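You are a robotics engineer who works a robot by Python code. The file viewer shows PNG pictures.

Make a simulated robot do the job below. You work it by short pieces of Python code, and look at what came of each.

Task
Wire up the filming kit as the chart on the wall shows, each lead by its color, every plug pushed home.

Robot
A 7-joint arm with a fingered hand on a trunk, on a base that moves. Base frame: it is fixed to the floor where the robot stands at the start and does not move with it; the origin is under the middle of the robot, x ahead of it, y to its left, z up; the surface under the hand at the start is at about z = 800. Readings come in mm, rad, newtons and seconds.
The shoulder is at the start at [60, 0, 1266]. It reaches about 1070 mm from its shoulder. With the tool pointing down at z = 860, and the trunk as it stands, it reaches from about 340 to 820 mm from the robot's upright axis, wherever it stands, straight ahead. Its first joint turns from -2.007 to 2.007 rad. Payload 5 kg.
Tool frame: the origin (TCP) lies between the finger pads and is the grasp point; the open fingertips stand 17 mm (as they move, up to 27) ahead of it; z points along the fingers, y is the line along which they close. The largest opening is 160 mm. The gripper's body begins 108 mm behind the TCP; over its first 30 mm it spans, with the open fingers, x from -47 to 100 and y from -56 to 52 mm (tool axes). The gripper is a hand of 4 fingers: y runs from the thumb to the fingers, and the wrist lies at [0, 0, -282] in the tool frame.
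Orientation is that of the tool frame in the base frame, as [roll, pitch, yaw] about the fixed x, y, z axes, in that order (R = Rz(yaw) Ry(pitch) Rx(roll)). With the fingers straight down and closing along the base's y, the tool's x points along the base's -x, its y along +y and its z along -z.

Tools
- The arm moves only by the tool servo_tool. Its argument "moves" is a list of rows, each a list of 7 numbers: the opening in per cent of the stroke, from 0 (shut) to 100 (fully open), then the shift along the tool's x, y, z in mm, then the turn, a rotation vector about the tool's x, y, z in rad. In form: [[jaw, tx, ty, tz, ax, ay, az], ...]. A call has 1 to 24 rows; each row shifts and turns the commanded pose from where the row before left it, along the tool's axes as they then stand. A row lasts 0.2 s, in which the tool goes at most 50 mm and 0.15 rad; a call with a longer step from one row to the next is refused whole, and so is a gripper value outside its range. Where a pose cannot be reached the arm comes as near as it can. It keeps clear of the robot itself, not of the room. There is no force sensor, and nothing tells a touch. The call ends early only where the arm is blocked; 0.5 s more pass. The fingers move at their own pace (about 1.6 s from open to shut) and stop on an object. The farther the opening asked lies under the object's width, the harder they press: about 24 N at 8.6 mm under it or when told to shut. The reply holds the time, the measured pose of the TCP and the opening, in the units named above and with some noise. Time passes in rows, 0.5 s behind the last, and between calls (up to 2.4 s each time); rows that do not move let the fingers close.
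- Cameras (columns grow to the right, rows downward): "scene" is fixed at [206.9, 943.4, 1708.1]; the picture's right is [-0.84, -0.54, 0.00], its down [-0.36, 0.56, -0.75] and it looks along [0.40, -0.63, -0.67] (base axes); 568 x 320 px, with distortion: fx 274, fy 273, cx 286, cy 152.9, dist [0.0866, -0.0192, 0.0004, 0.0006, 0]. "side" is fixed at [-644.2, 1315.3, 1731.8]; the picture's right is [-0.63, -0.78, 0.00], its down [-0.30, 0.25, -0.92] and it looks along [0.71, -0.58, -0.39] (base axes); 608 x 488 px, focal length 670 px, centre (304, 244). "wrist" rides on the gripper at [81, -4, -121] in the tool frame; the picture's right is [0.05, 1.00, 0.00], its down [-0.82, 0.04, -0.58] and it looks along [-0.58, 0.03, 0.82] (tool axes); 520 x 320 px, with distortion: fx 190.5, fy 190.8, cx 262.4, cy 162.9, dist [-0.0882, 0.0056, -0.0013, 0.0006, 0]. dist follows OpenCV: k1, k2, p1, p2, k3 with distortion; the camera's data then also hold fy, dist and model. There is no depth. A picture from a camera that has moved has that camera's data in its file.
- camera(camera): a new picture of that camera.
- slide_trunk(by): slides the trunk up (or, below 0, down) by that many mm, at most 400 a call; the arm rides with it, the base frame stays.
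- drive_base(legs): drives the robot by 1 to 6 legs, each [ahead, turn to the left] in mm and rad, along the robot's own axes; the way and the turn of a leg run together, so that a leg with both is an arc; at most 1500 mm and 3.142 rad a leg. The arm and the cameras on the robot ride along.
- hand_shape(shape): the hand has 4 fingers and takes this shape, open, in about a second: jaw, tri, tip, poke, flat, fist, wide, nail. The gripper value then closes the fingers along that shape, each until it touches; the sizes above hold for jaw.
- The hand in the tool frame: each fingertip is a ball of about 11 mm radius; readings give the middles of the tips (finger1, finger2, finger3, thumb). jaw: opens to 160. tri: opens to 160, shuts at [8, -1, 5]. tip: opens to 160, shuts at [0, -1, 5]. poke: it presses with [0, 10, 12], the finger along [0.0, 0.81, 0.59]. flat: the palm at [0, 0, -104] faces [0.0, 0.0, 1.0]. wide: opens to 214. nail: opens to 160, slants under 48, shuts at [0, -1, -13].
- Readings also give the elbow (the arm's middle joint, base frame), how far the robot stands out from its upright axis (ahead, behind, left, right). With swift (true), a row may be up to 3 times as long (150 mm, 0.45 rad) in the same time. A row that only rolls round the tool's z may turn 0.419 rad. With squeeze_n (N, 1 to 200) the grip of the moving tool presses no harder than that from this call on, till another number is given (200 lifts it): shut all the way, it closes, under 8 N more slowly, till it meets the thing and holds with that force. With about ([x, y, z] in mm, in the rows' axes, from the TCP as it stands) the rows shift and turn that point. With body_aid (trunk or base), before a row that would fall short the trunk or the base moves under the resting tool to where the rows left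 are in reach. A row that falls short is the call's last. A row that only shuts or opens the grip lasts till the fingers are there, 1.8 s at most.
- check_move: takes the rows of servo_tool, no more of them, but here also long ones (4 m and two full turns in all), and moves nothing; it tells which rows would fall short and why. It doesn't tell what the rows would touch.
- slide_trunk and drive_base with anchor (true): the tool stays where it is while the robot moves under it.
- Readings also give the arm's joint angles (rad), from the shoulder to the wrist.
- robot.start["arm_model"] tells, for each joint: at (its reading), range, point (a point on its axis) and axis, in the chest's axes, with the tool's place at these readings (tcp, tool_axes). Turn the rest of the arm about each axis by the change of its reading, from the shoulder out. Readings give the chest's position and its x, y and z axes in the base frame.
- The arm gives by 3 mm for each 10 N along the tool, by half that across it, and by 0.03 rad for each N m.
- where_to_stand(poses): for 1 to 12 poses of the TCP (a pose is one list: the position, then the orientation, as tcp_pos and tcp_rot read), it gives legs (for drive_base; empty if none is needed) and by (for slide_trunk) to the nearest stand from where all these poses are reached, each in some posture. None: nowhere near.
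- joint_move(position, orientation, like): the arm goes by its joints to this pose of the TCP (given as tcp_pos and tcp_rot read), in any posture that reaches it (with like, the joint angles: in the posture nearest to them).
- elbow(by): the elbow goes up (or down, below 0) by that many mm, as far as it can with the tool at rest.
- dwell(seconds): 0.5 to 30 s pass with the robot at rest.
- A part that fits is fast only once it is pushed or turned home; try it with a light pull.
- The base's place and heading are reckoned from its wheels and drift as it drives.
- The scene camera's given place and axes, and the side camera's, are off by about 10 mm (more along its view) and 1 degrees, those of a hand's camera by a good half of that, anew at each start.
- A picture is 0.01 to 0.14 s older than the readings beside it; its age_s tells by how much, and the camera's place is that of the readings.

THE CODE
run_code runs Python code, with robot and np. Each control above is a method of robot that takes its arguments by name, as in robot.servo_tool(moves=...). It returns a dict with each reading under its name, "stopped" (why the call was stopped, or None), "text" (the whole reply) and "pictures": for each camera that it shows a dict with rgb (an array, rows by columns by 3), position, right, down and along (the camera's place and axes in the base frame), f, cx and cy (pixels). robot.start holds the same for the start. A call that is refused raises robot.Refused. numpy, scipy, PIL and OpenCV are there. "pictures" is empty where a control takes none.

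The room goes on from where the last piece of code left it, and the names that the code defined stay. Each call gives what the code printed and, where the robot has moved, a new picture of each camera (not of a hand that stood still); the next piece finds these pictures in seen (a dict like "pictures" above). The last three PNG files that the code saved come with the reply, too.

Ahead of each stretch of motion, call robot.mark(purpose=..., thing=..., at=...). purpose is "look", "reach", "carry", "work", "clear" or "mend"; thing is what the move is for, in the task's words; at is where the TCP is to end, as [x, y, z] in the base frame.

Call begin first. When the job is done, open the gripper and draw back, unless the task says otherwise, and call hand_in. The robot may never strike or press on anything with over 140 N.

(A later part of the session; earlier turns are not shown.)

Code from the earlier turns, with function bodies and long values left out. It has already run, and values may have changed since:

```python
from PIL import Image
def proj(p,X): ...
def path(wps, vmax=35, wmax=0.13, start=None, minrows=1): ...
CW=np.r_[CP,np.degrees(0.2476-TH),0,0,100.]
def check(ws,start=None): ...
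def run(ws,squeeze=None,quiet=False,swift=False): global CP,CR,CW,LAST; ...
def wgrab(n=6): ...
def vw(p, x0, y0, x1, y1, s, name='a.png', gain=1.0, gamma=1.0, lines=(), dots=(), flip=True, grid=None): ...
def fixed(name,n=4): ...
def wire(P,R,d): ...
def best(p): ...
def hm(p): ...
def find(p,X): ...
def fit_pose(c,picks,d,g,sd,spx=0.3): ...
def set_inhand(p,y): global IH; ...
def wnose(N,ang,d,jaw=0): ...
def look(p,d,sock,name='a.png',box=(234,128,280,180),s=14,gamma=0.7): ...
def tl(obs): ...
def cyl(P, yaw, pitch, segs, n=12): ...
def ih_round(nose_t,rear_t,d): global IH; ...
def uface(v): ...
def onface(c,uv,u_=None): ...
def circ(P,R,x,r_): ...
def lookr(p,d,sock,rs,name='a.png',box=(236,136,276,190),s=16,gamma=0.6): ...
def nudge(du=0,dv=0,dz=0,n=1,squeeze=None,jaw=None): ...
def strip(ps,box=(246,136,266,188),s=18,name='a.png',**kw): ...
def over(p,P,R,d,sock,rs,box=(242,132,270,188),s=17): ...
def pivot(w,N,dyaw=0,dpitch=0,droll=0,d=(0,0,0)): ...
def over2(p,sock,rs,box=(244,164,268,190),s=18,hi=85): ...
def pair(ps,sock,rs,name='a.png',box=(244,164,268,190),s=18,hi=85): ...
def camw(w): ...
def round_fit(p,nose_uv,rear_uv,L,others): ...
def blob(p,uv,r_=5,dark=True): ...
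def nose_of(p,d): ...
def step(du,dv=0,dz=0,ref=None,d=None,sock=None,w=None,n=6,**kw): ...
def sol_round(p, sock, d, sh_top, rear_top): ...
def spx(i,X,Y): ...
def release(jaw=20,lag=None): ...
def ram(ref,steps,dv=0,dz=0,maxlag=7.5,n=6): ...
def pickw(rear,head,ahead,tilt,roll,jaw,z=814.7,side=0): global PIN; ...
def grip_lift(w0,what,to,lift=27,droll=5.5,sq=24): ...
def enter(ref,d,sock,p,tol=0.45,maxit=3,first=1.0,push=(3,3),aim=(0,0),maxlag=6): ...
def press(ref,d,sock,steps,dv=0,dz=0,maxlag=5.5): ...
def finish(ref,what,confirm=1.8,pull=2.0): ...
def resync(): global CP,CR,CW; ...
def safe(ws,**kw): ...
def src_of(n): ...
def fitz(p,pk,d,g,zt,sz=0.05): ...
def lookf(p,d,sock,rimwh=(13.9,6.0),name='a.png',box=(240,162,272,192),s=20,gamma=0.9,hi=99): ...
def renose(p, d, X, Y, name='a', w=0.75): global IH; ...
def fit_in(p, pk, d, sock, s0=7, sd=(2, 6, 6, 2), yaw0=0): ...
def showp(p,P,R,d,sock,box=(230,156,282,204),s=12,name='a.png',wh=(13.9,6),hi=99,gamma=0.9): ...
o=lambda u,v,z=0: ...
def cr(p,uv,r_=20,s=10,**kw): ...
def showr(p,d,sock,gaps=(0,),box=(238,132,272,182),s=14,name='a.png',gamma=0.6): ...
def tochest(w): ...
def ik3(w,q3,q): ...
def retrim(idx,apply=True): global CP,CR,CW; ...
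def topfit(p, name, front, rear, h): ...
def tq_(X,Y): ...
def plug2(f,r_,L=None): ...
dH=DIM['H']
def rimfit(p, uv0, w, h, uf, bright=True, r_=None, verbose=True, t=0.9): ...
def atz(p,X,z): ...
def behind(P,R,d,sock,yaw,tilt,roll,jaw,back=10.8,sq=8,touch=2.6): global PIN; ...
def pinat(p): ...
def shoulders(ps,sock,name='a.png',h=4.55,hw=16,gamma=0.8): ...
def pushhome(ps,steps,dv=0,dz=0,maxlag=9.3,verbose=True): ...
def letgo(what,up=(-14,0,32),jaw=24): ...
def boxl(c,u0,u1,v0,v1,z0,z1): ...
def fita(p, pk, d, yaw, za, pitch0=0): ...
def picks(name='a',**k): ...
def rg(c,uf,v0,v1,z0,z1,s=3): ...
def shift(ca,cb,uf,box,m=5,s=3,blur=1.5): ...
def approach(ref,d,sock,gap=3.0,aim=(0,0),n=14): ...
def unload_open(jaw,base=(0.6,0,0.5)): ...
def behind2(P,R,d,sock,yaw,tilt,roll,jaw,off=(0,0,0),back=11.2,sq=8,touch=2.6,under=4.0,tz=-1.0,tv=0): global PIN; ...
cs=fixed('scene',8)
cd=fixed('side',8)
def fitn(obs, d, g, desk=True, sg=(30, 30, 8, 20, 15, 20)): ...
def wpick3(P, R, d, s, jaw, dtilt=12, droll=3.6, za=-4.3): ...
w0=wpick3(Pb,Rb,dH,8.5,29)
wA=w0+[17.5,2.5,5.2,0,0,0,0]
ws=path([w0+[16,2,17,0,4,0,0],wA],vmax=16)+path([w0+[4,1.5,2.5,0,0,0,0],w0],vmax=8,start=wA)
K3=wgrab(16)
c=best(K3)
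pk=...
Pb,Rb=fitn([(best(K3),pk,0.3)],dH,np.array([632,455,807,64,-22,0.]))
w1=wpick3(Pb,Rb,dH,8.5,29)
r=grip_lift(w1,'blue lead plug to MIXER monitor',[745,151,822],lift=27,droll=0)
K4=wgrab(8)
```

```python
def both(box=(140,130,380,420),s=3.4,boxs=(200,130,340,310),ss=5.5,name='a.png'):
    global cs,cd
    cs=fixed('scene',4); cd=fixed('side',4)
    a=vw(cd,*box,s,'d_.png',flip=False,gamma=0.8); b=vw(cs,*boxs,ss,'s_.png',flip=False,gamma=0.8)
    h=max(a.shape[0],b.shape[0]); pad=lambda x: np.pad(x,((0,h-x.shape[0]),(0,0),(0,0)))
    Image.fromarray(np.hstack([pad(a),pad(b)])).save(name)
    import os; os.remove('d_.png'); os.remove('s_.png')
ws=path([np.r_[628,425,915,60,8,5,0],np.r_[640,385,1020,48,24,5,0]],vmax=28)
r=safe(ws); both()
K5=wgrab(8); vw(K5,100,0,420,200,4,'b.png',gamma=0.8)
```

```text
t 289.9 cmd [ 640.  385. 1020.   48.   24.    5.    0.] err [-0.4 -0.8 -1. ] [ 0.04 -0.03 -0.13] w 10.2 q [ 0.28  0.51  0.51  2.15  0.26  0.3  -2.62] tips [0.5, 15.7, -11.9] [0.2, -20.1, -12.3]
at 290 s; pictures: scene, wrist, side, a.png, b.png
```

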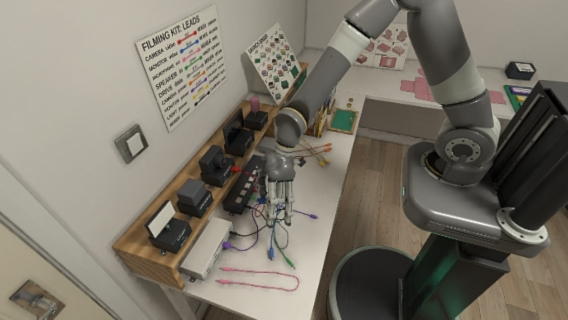

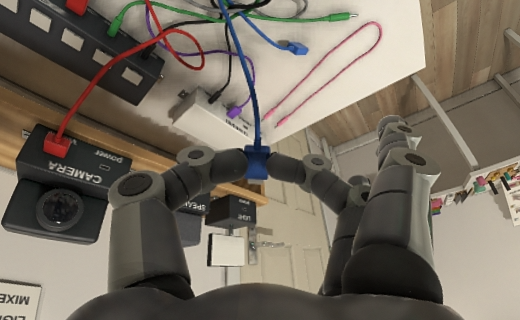

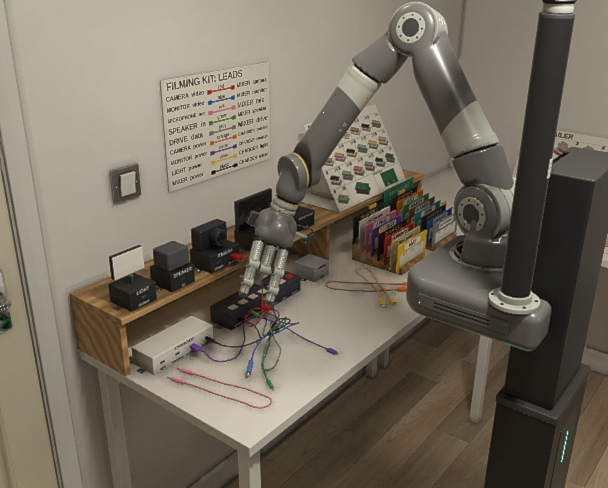

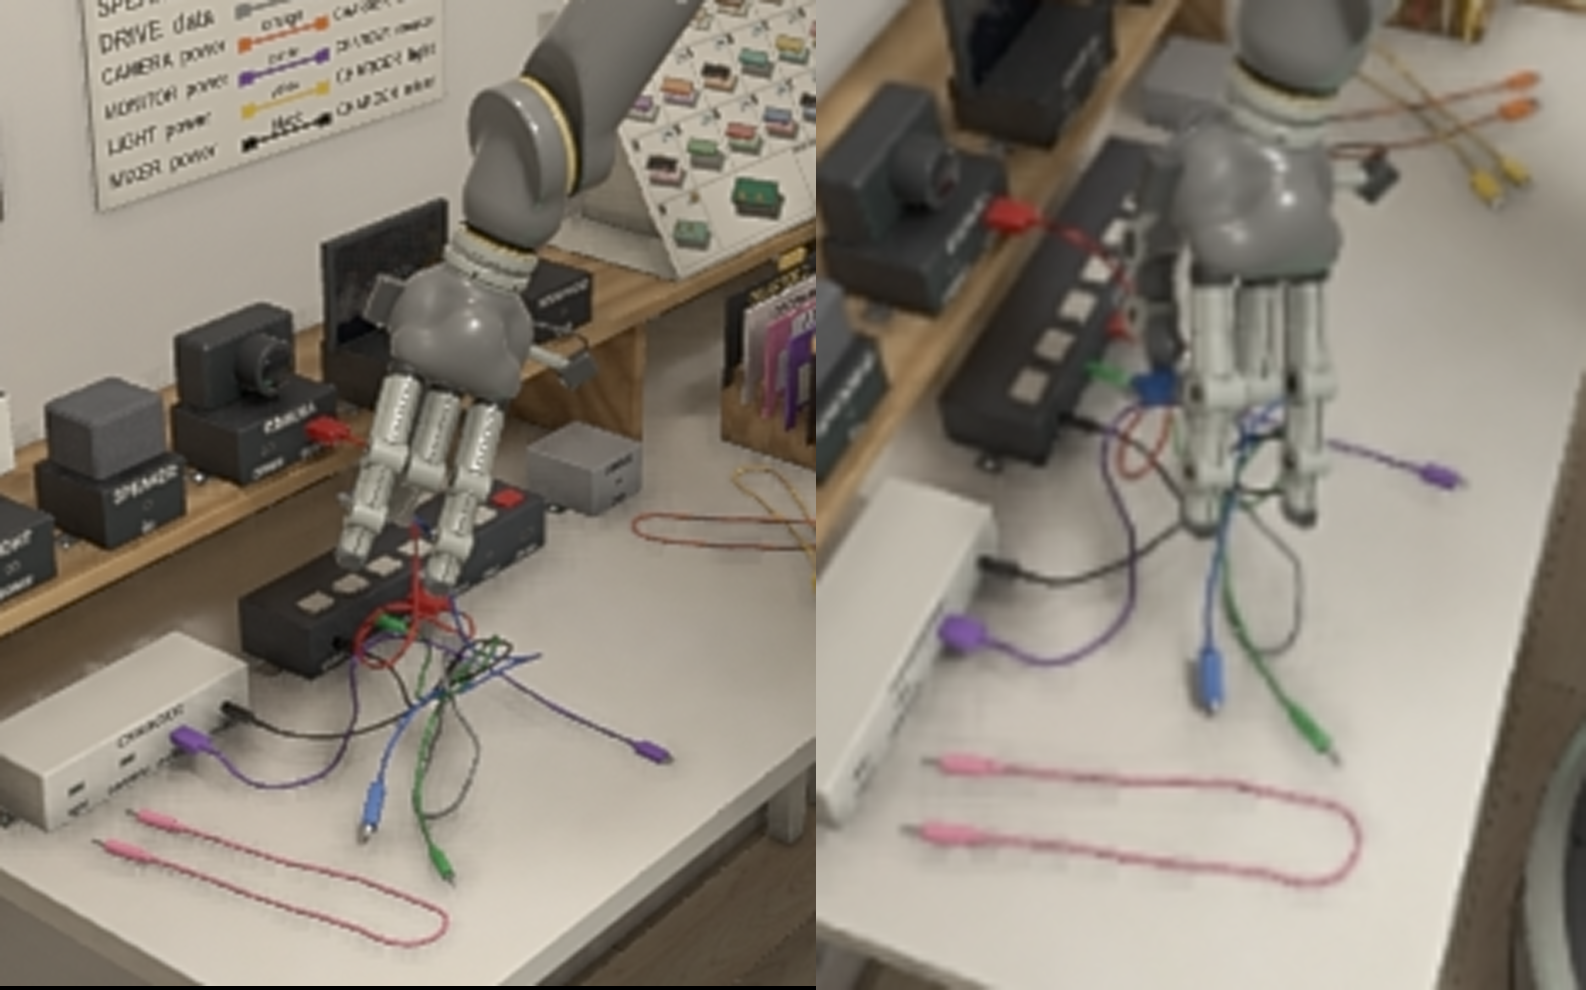

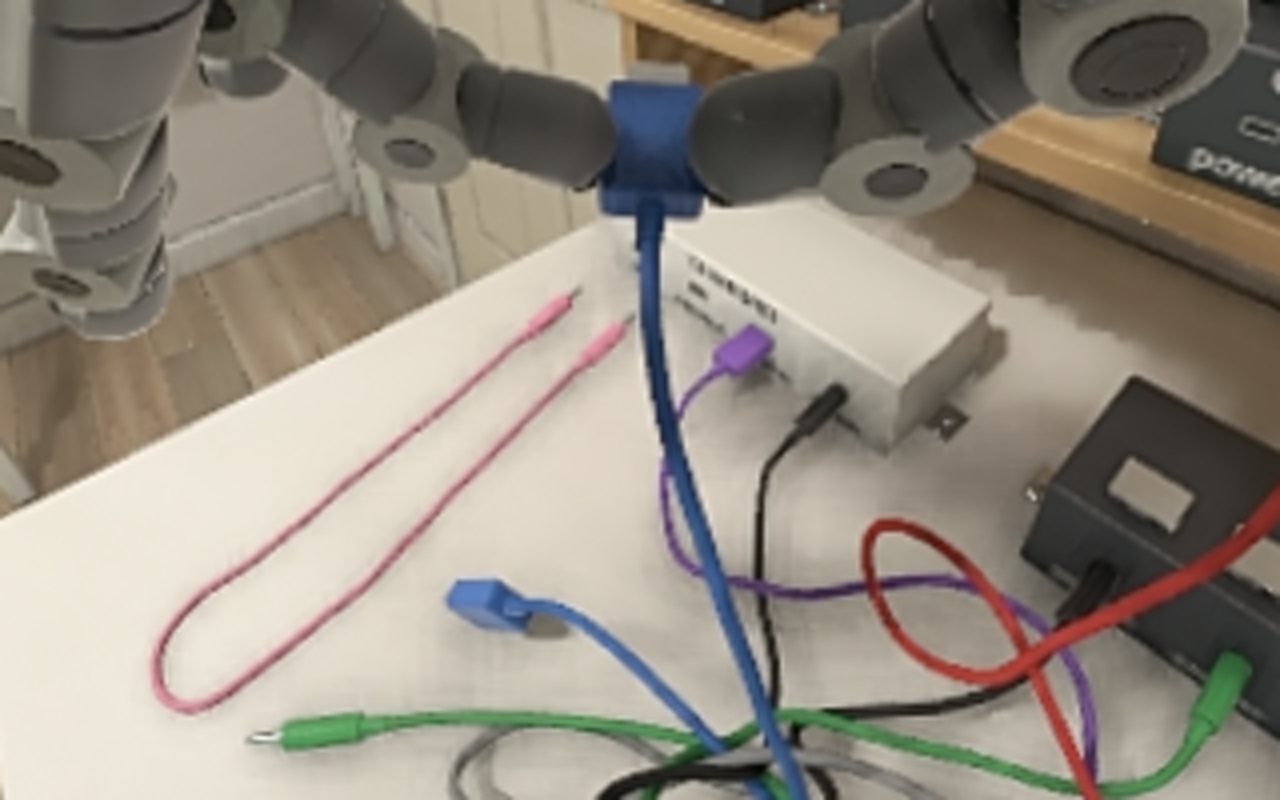

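```python
ws=path([np.r_[655,350,1150,35,8,5,0]],vmax=28)
r=safe(ws); both(box=(160,130,380,420))
K5=wgrab(8); vw(K5,140,0,380,180,5,'b.png',gamma=0.8)
```

```text
t 291.9 cmd [ 655.  350. 1150.   35.    8.    5.    0.] err [-0.1 -0.3  1.4] [ 0.04 -0.31  0.04] w 9.9 q [-0.02  0.31  0.19  1.88 -0.17  1.   -2.28] tips [0.5, 16.2, -10.9] [0.2, -20.1, -12.3]
at 293 s; pictures: scene, wrist, side, a.png, b.png
```

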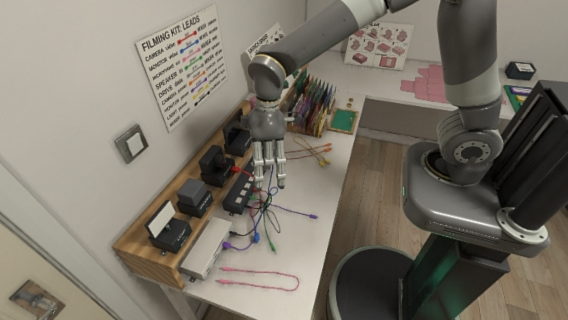

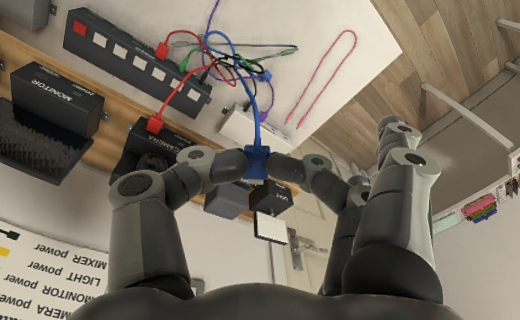

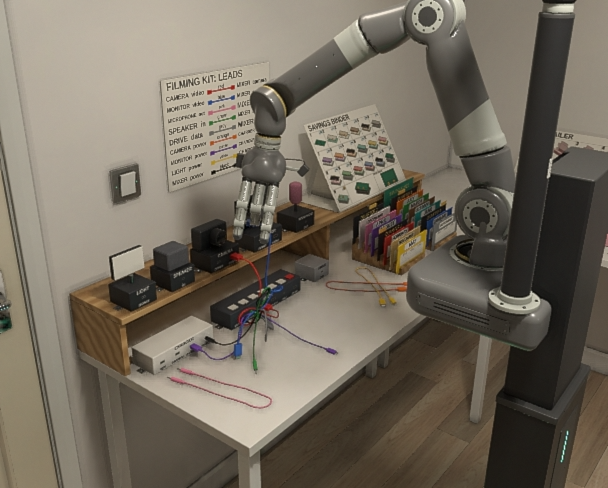

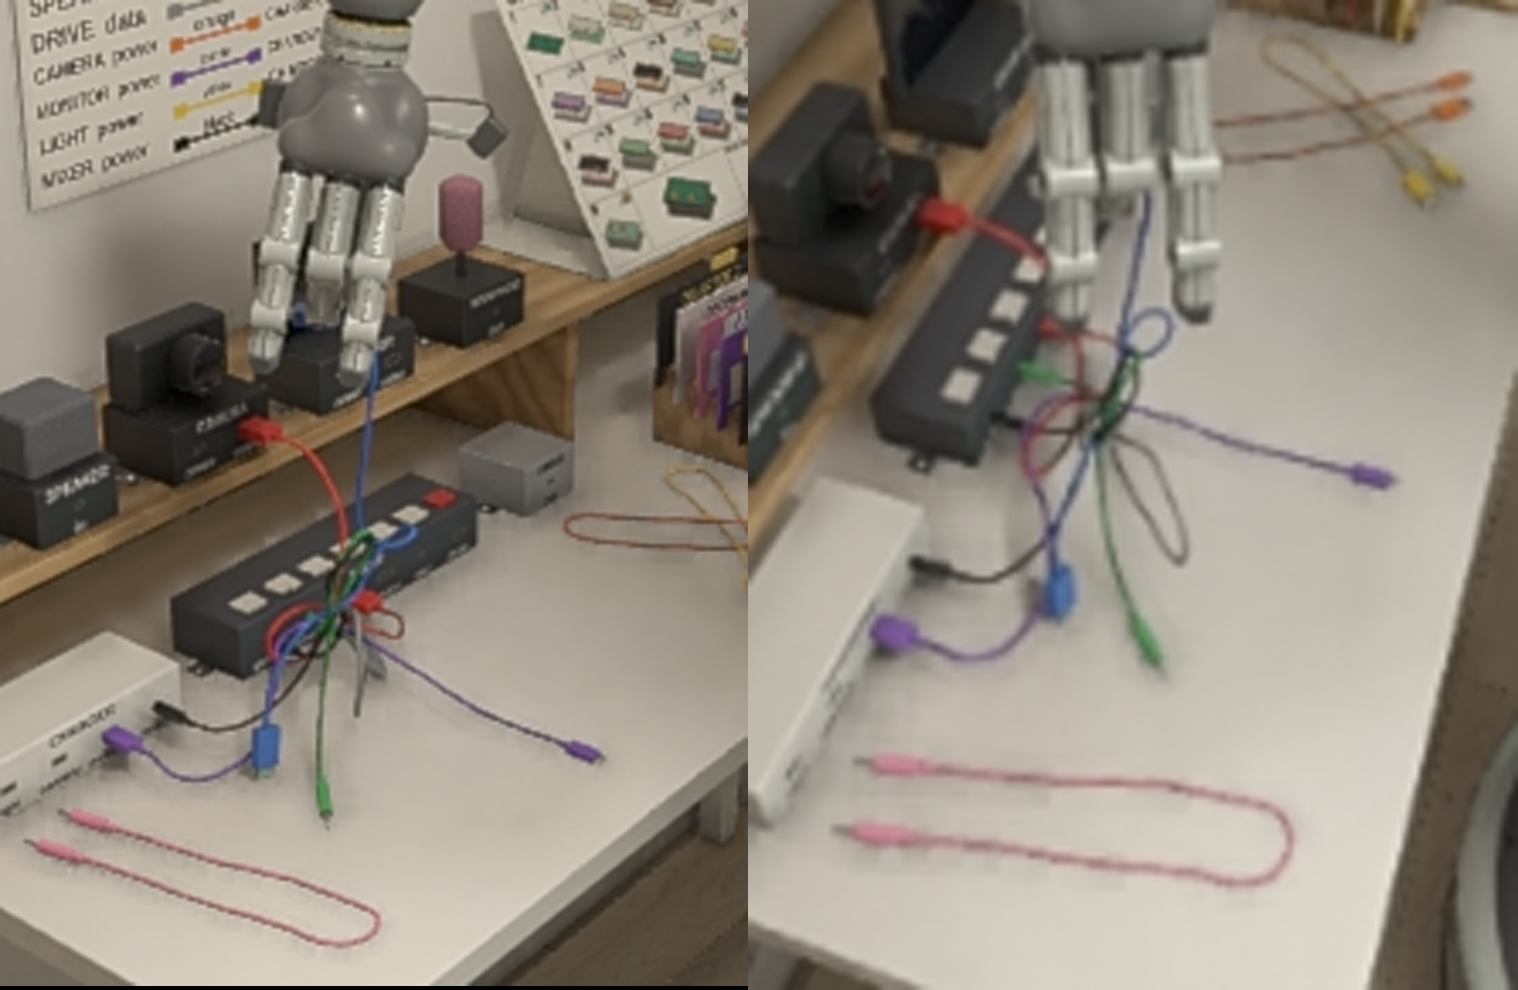

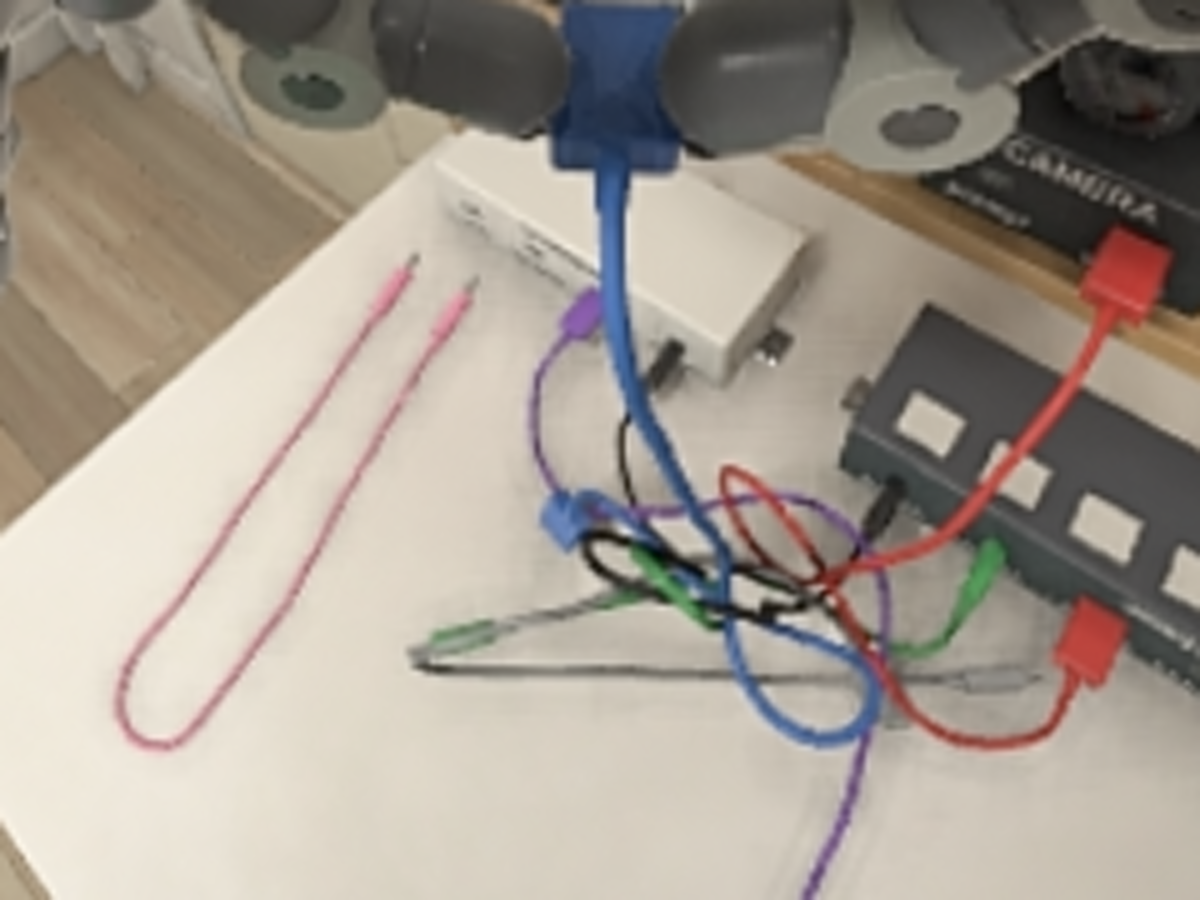

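```python
ws=path([np.r_[670,335,1250,28,8,5,0]],vmax=25)
r=safe(ws); both(box=(160,130,380,420))
K5=wgrab(8); vw(K5,140,0,380,180,5,'b.png',gamma=0.8)
```

```text
t 294.8 cmd [ 670.  335. 1250.   28.    8.    5.    0.] err [-0.2  0.6 -0. ] [-0.05 -0.09  0.05] w 10.0 q [-0.01  0.23  0.17  1.72 -0.26  1.28 -2.26] tips [0.5, 16.2, -10.9] [0.2, -20.1, -12.3]
at 296 s; pictures: scene, wrist, side, a.png, b.png
```

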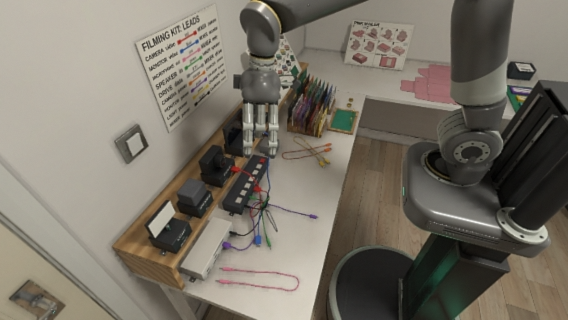

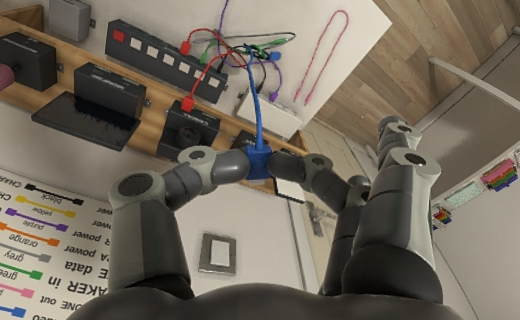

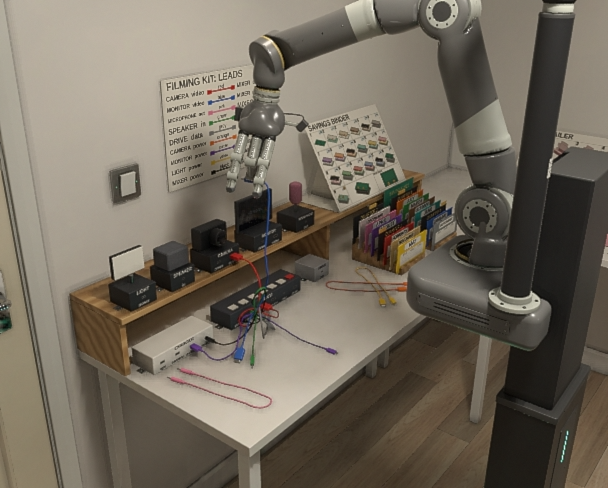

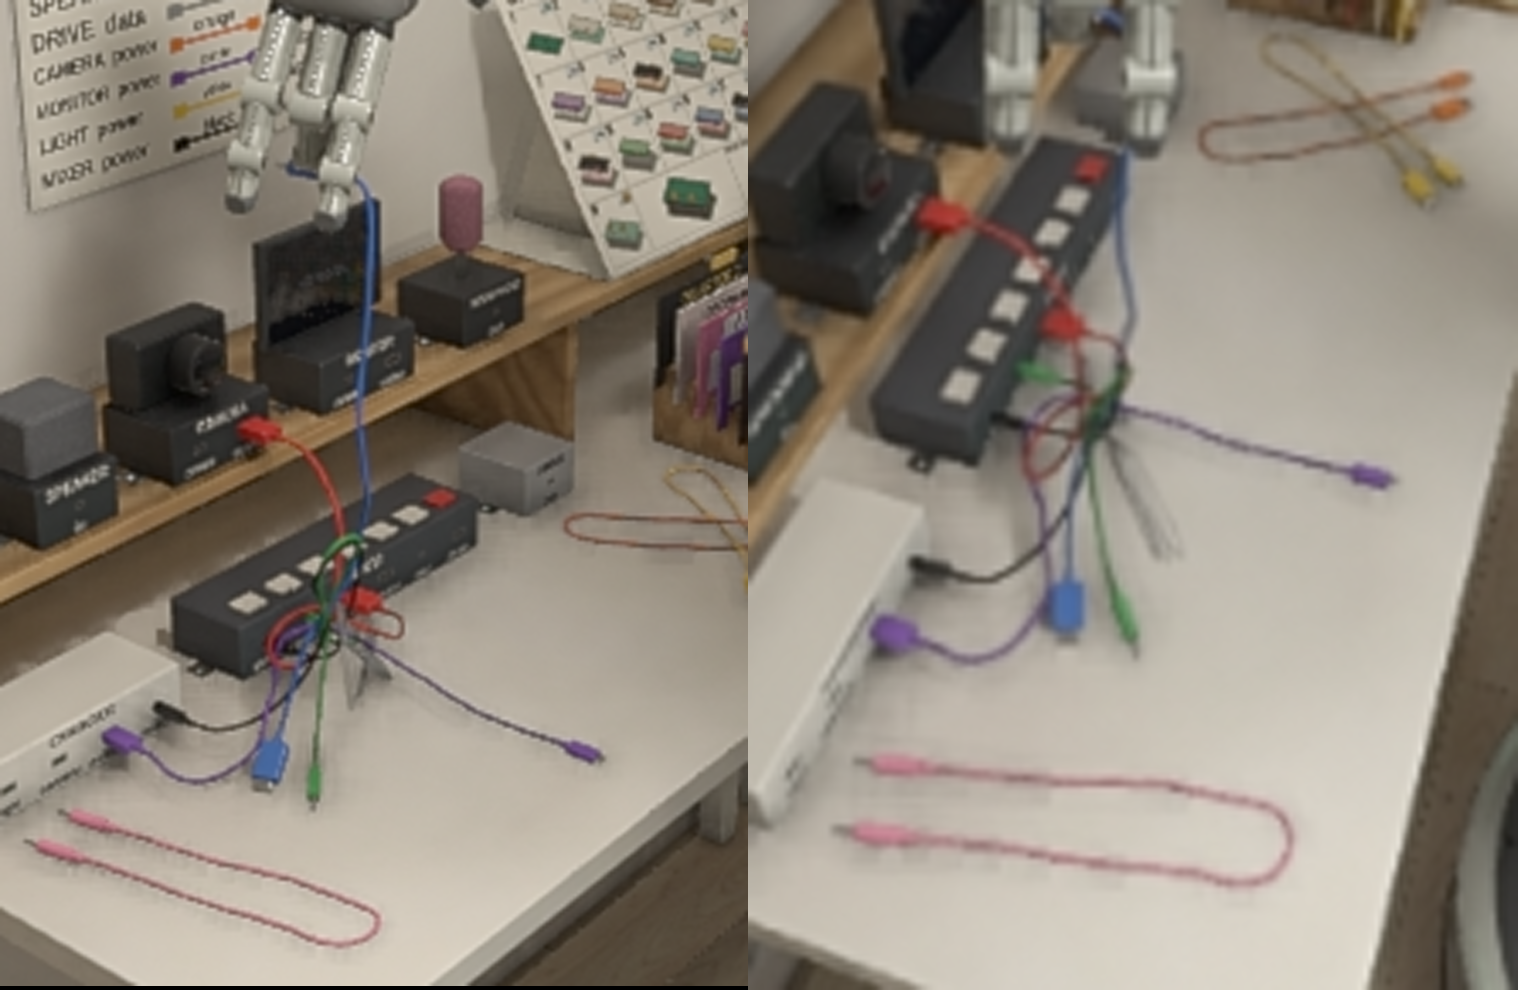

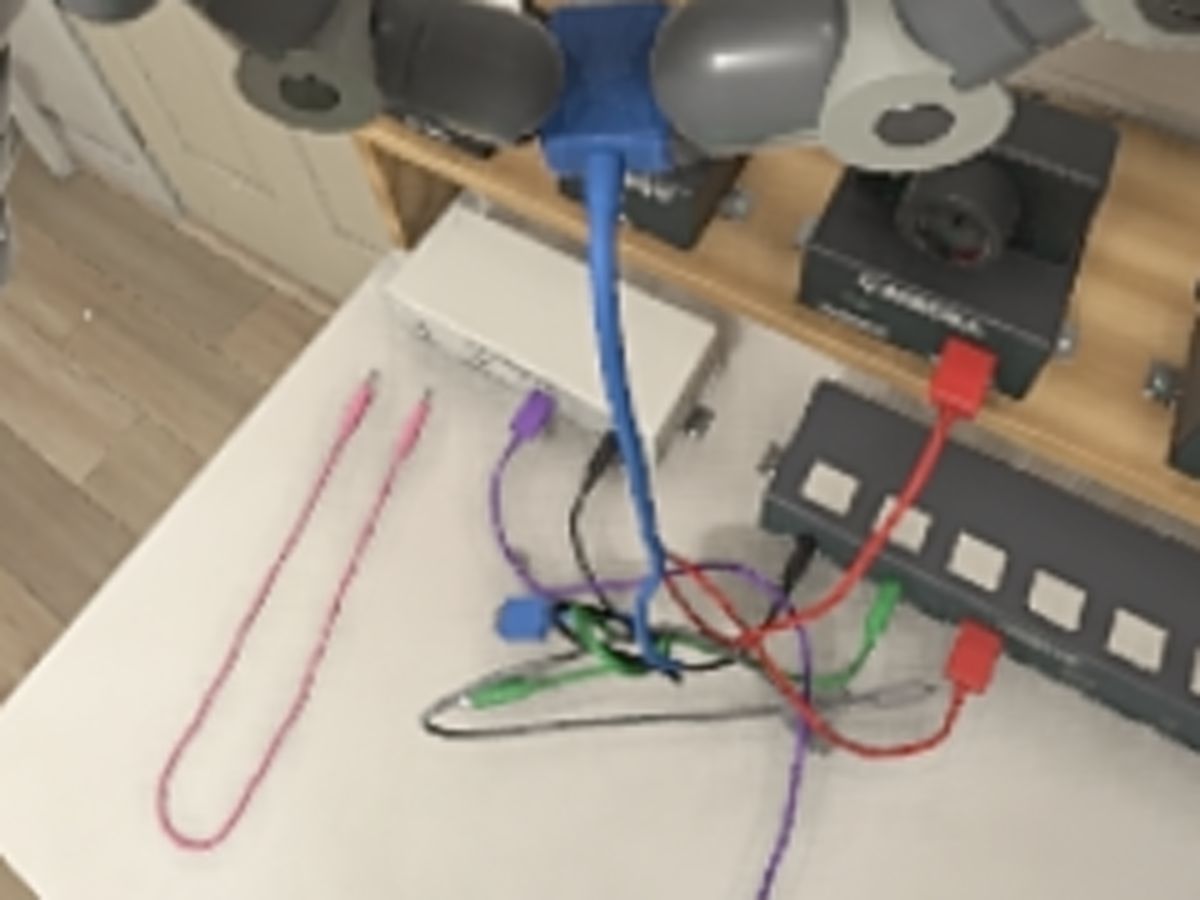

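```python
print(check(path([np.r_[680,320,1470,20,14,5,0]],vmax=25)))
ws=path([np.r_[675,328,1365,24,12,5,0]],vmax=25)
r=safe(ws); both(box=(160,130,380,420))
K5=wgrab(8); vw(K5,160,0,360,180,6,'b.png',gamma=0.8)
```

```text
every row is in reach
fingertips at the last pose, as now bent (base frame): [[510.0, 535.0, 1469.0], [578.0, 479.0, 1481.0], [562.0, 562.0, 1481.0], [597.0, 448.0, 1482.0]]
t 297.3 cmd [ 675.  328. 1365.   24.   12.    5.    0.] err [ 0.7 -0.3  0.7] [ 0.01 -0.27 -0.01] w 8.8 q [ 0.    0.14  0.16  1.54 -0.33  1.52 -2.27] tips [-0.3, 17.1, -9.7] [-0.4, -19.1, -14.1]
at 297 s; pictures: scene, wrist, side, a.png, b.png
```

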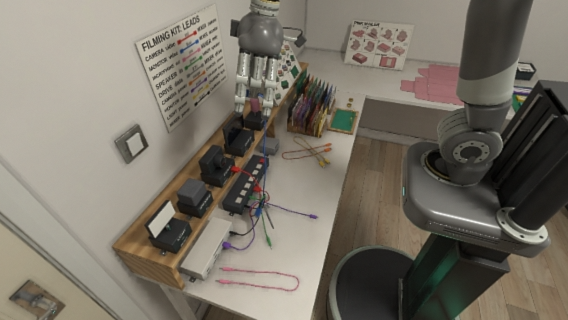

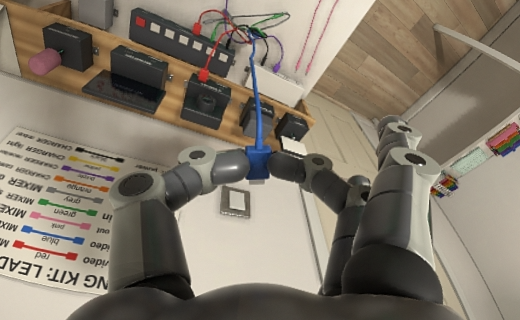

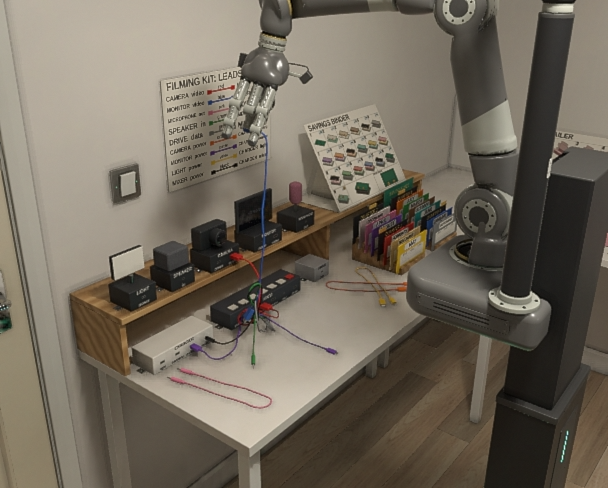

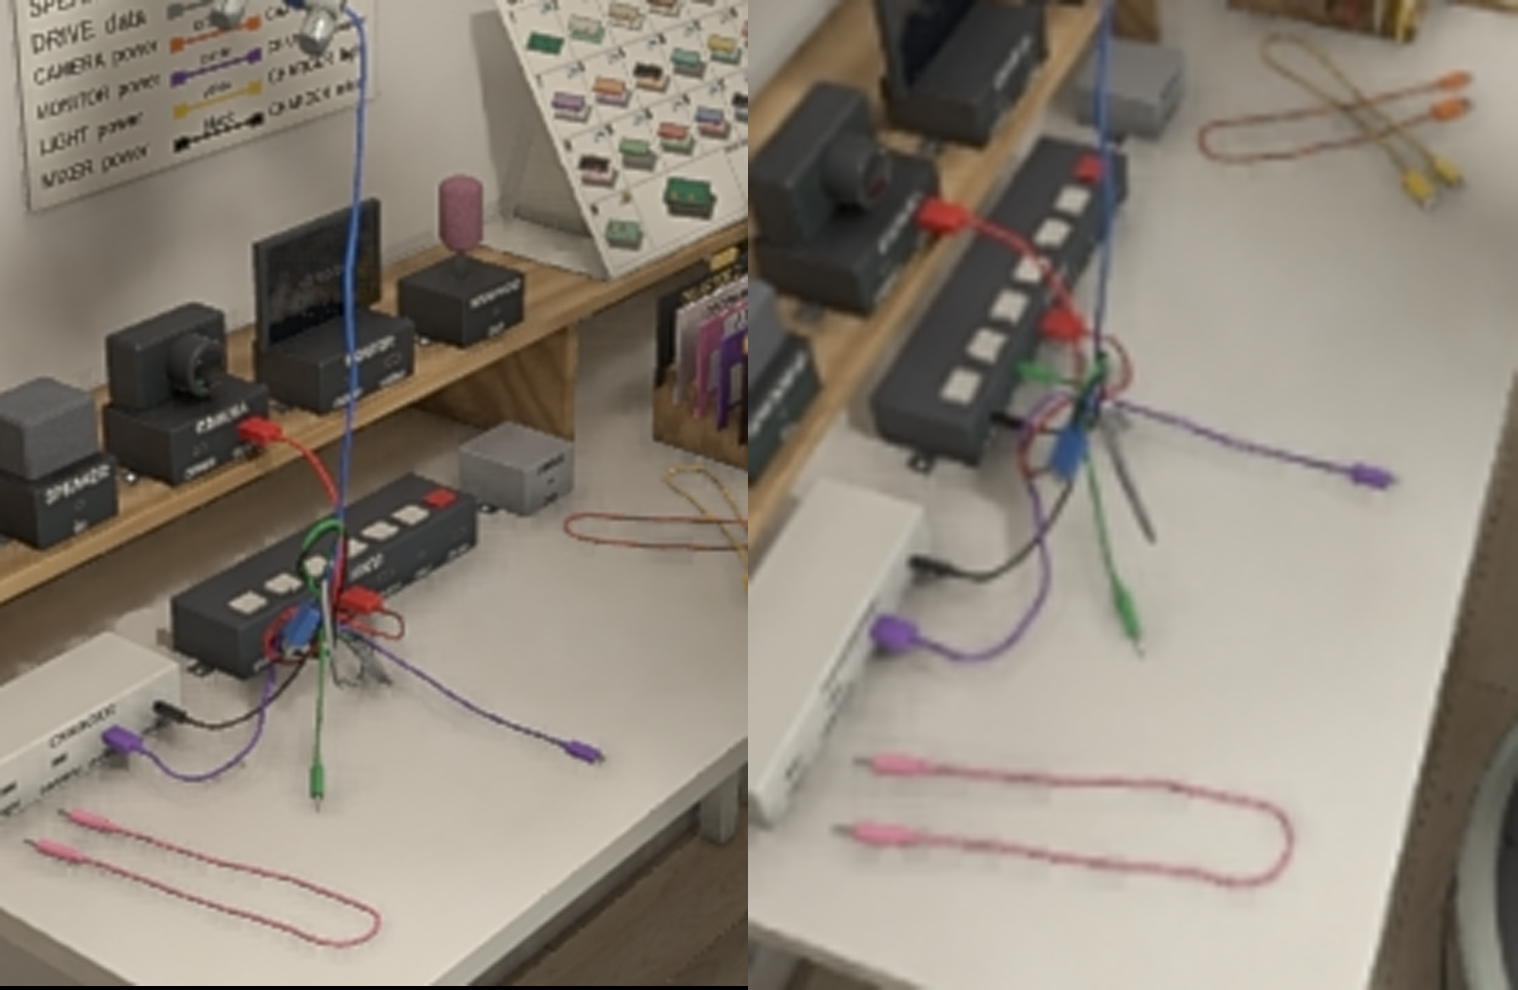

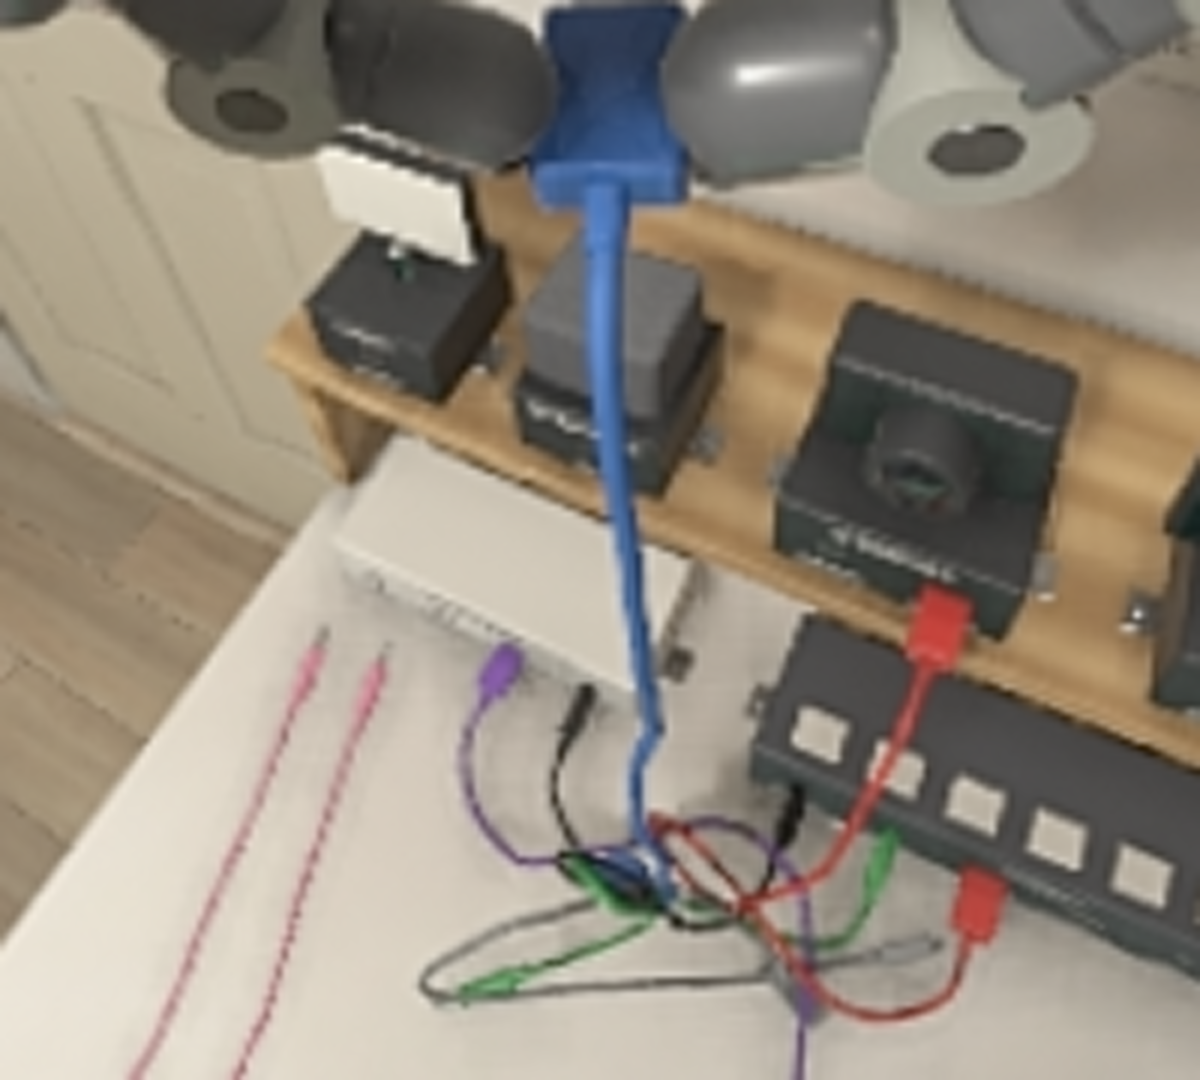

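```python
ws=path([np.r_[668,318,1415,22,14,5,0]],vmax=17)
r=safe(ws); both(box=(210,240,320,380),s=7,boxs=(230,170,310,270),ss=9)
K5=wgrab(8); vw(K5,200,0,320,180,6,'b.png',gamma=0.8)
```

```text
t 298.8 cmd [ 668.  318. 1415.   22.   14.    5.    0.] err [-0.1  0.8 -0.7] [-0.23 -0.06 -0.21] w 8.3 q [ 0.01  0.1   0.15  1.47 -0.36  1.61 -2.28] tips [-0.3, 16.3, -9.3] [-0.2, -20.0, -12.7]
at 299 s; pictures: scene, wrist, side, a.png, b.png
```

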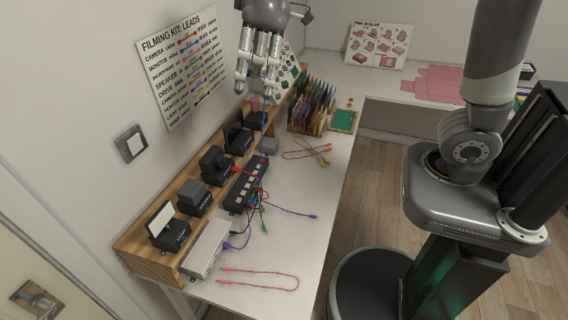

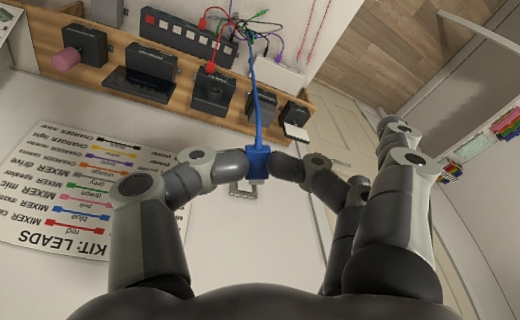

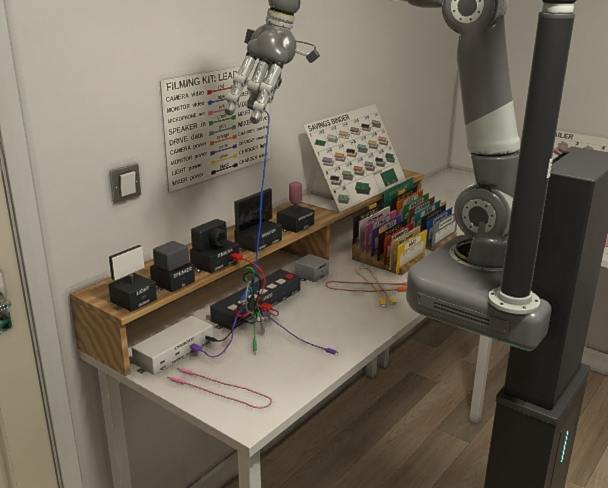

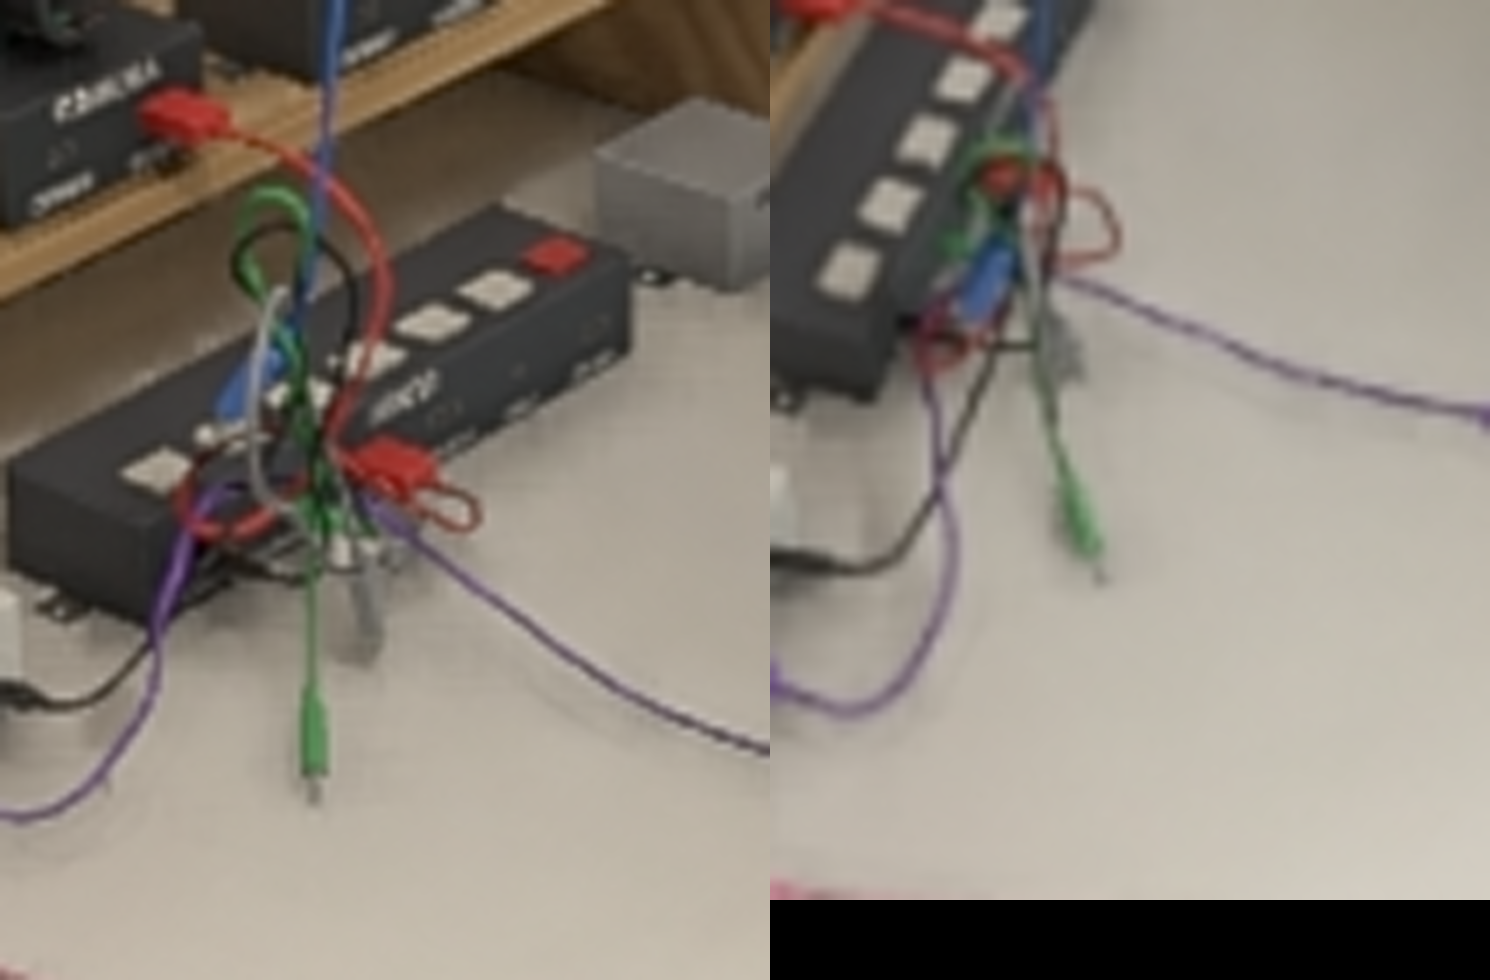

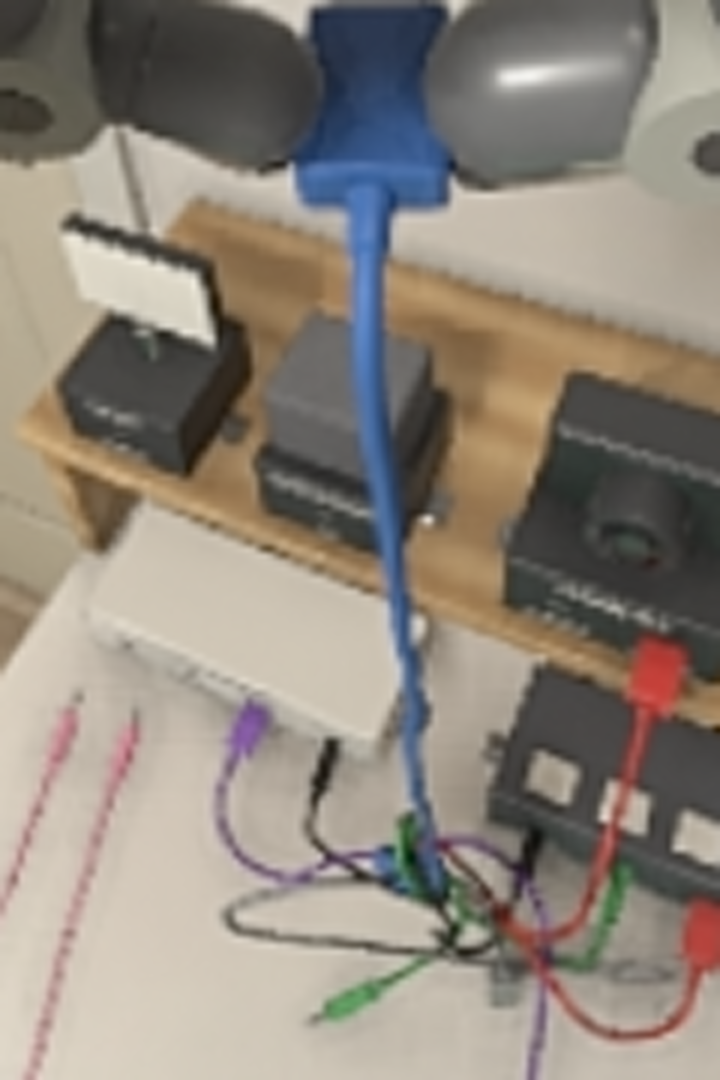

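```python
ws=path([np.r_[662,290,1455,18,20,5,0]],vmax=17)
r=safe(ws); both(box=(210,230,320,370),s=7,boxs=(230,160,310,260),ss=9)
K5=wgrab(8); vw(K5,200,0,320,180,6,'b.png',gamma=0.8)
```

```text
t 300.2 cmd [ 662.  290. 1455.   18.   20.    5.    0.] err [-1.4  0.3  0.5] [-0.23  0.15  0.06] w 7.8 q [ 0.05  0.    0.12  1.5  -0.3   1.57 -2.27] tips [-0.3, 16.3, -9.3] [-0.2, -20.0, -12.7]
at 302 s; pictures: scene, wrist, side, a.png, b.png
```

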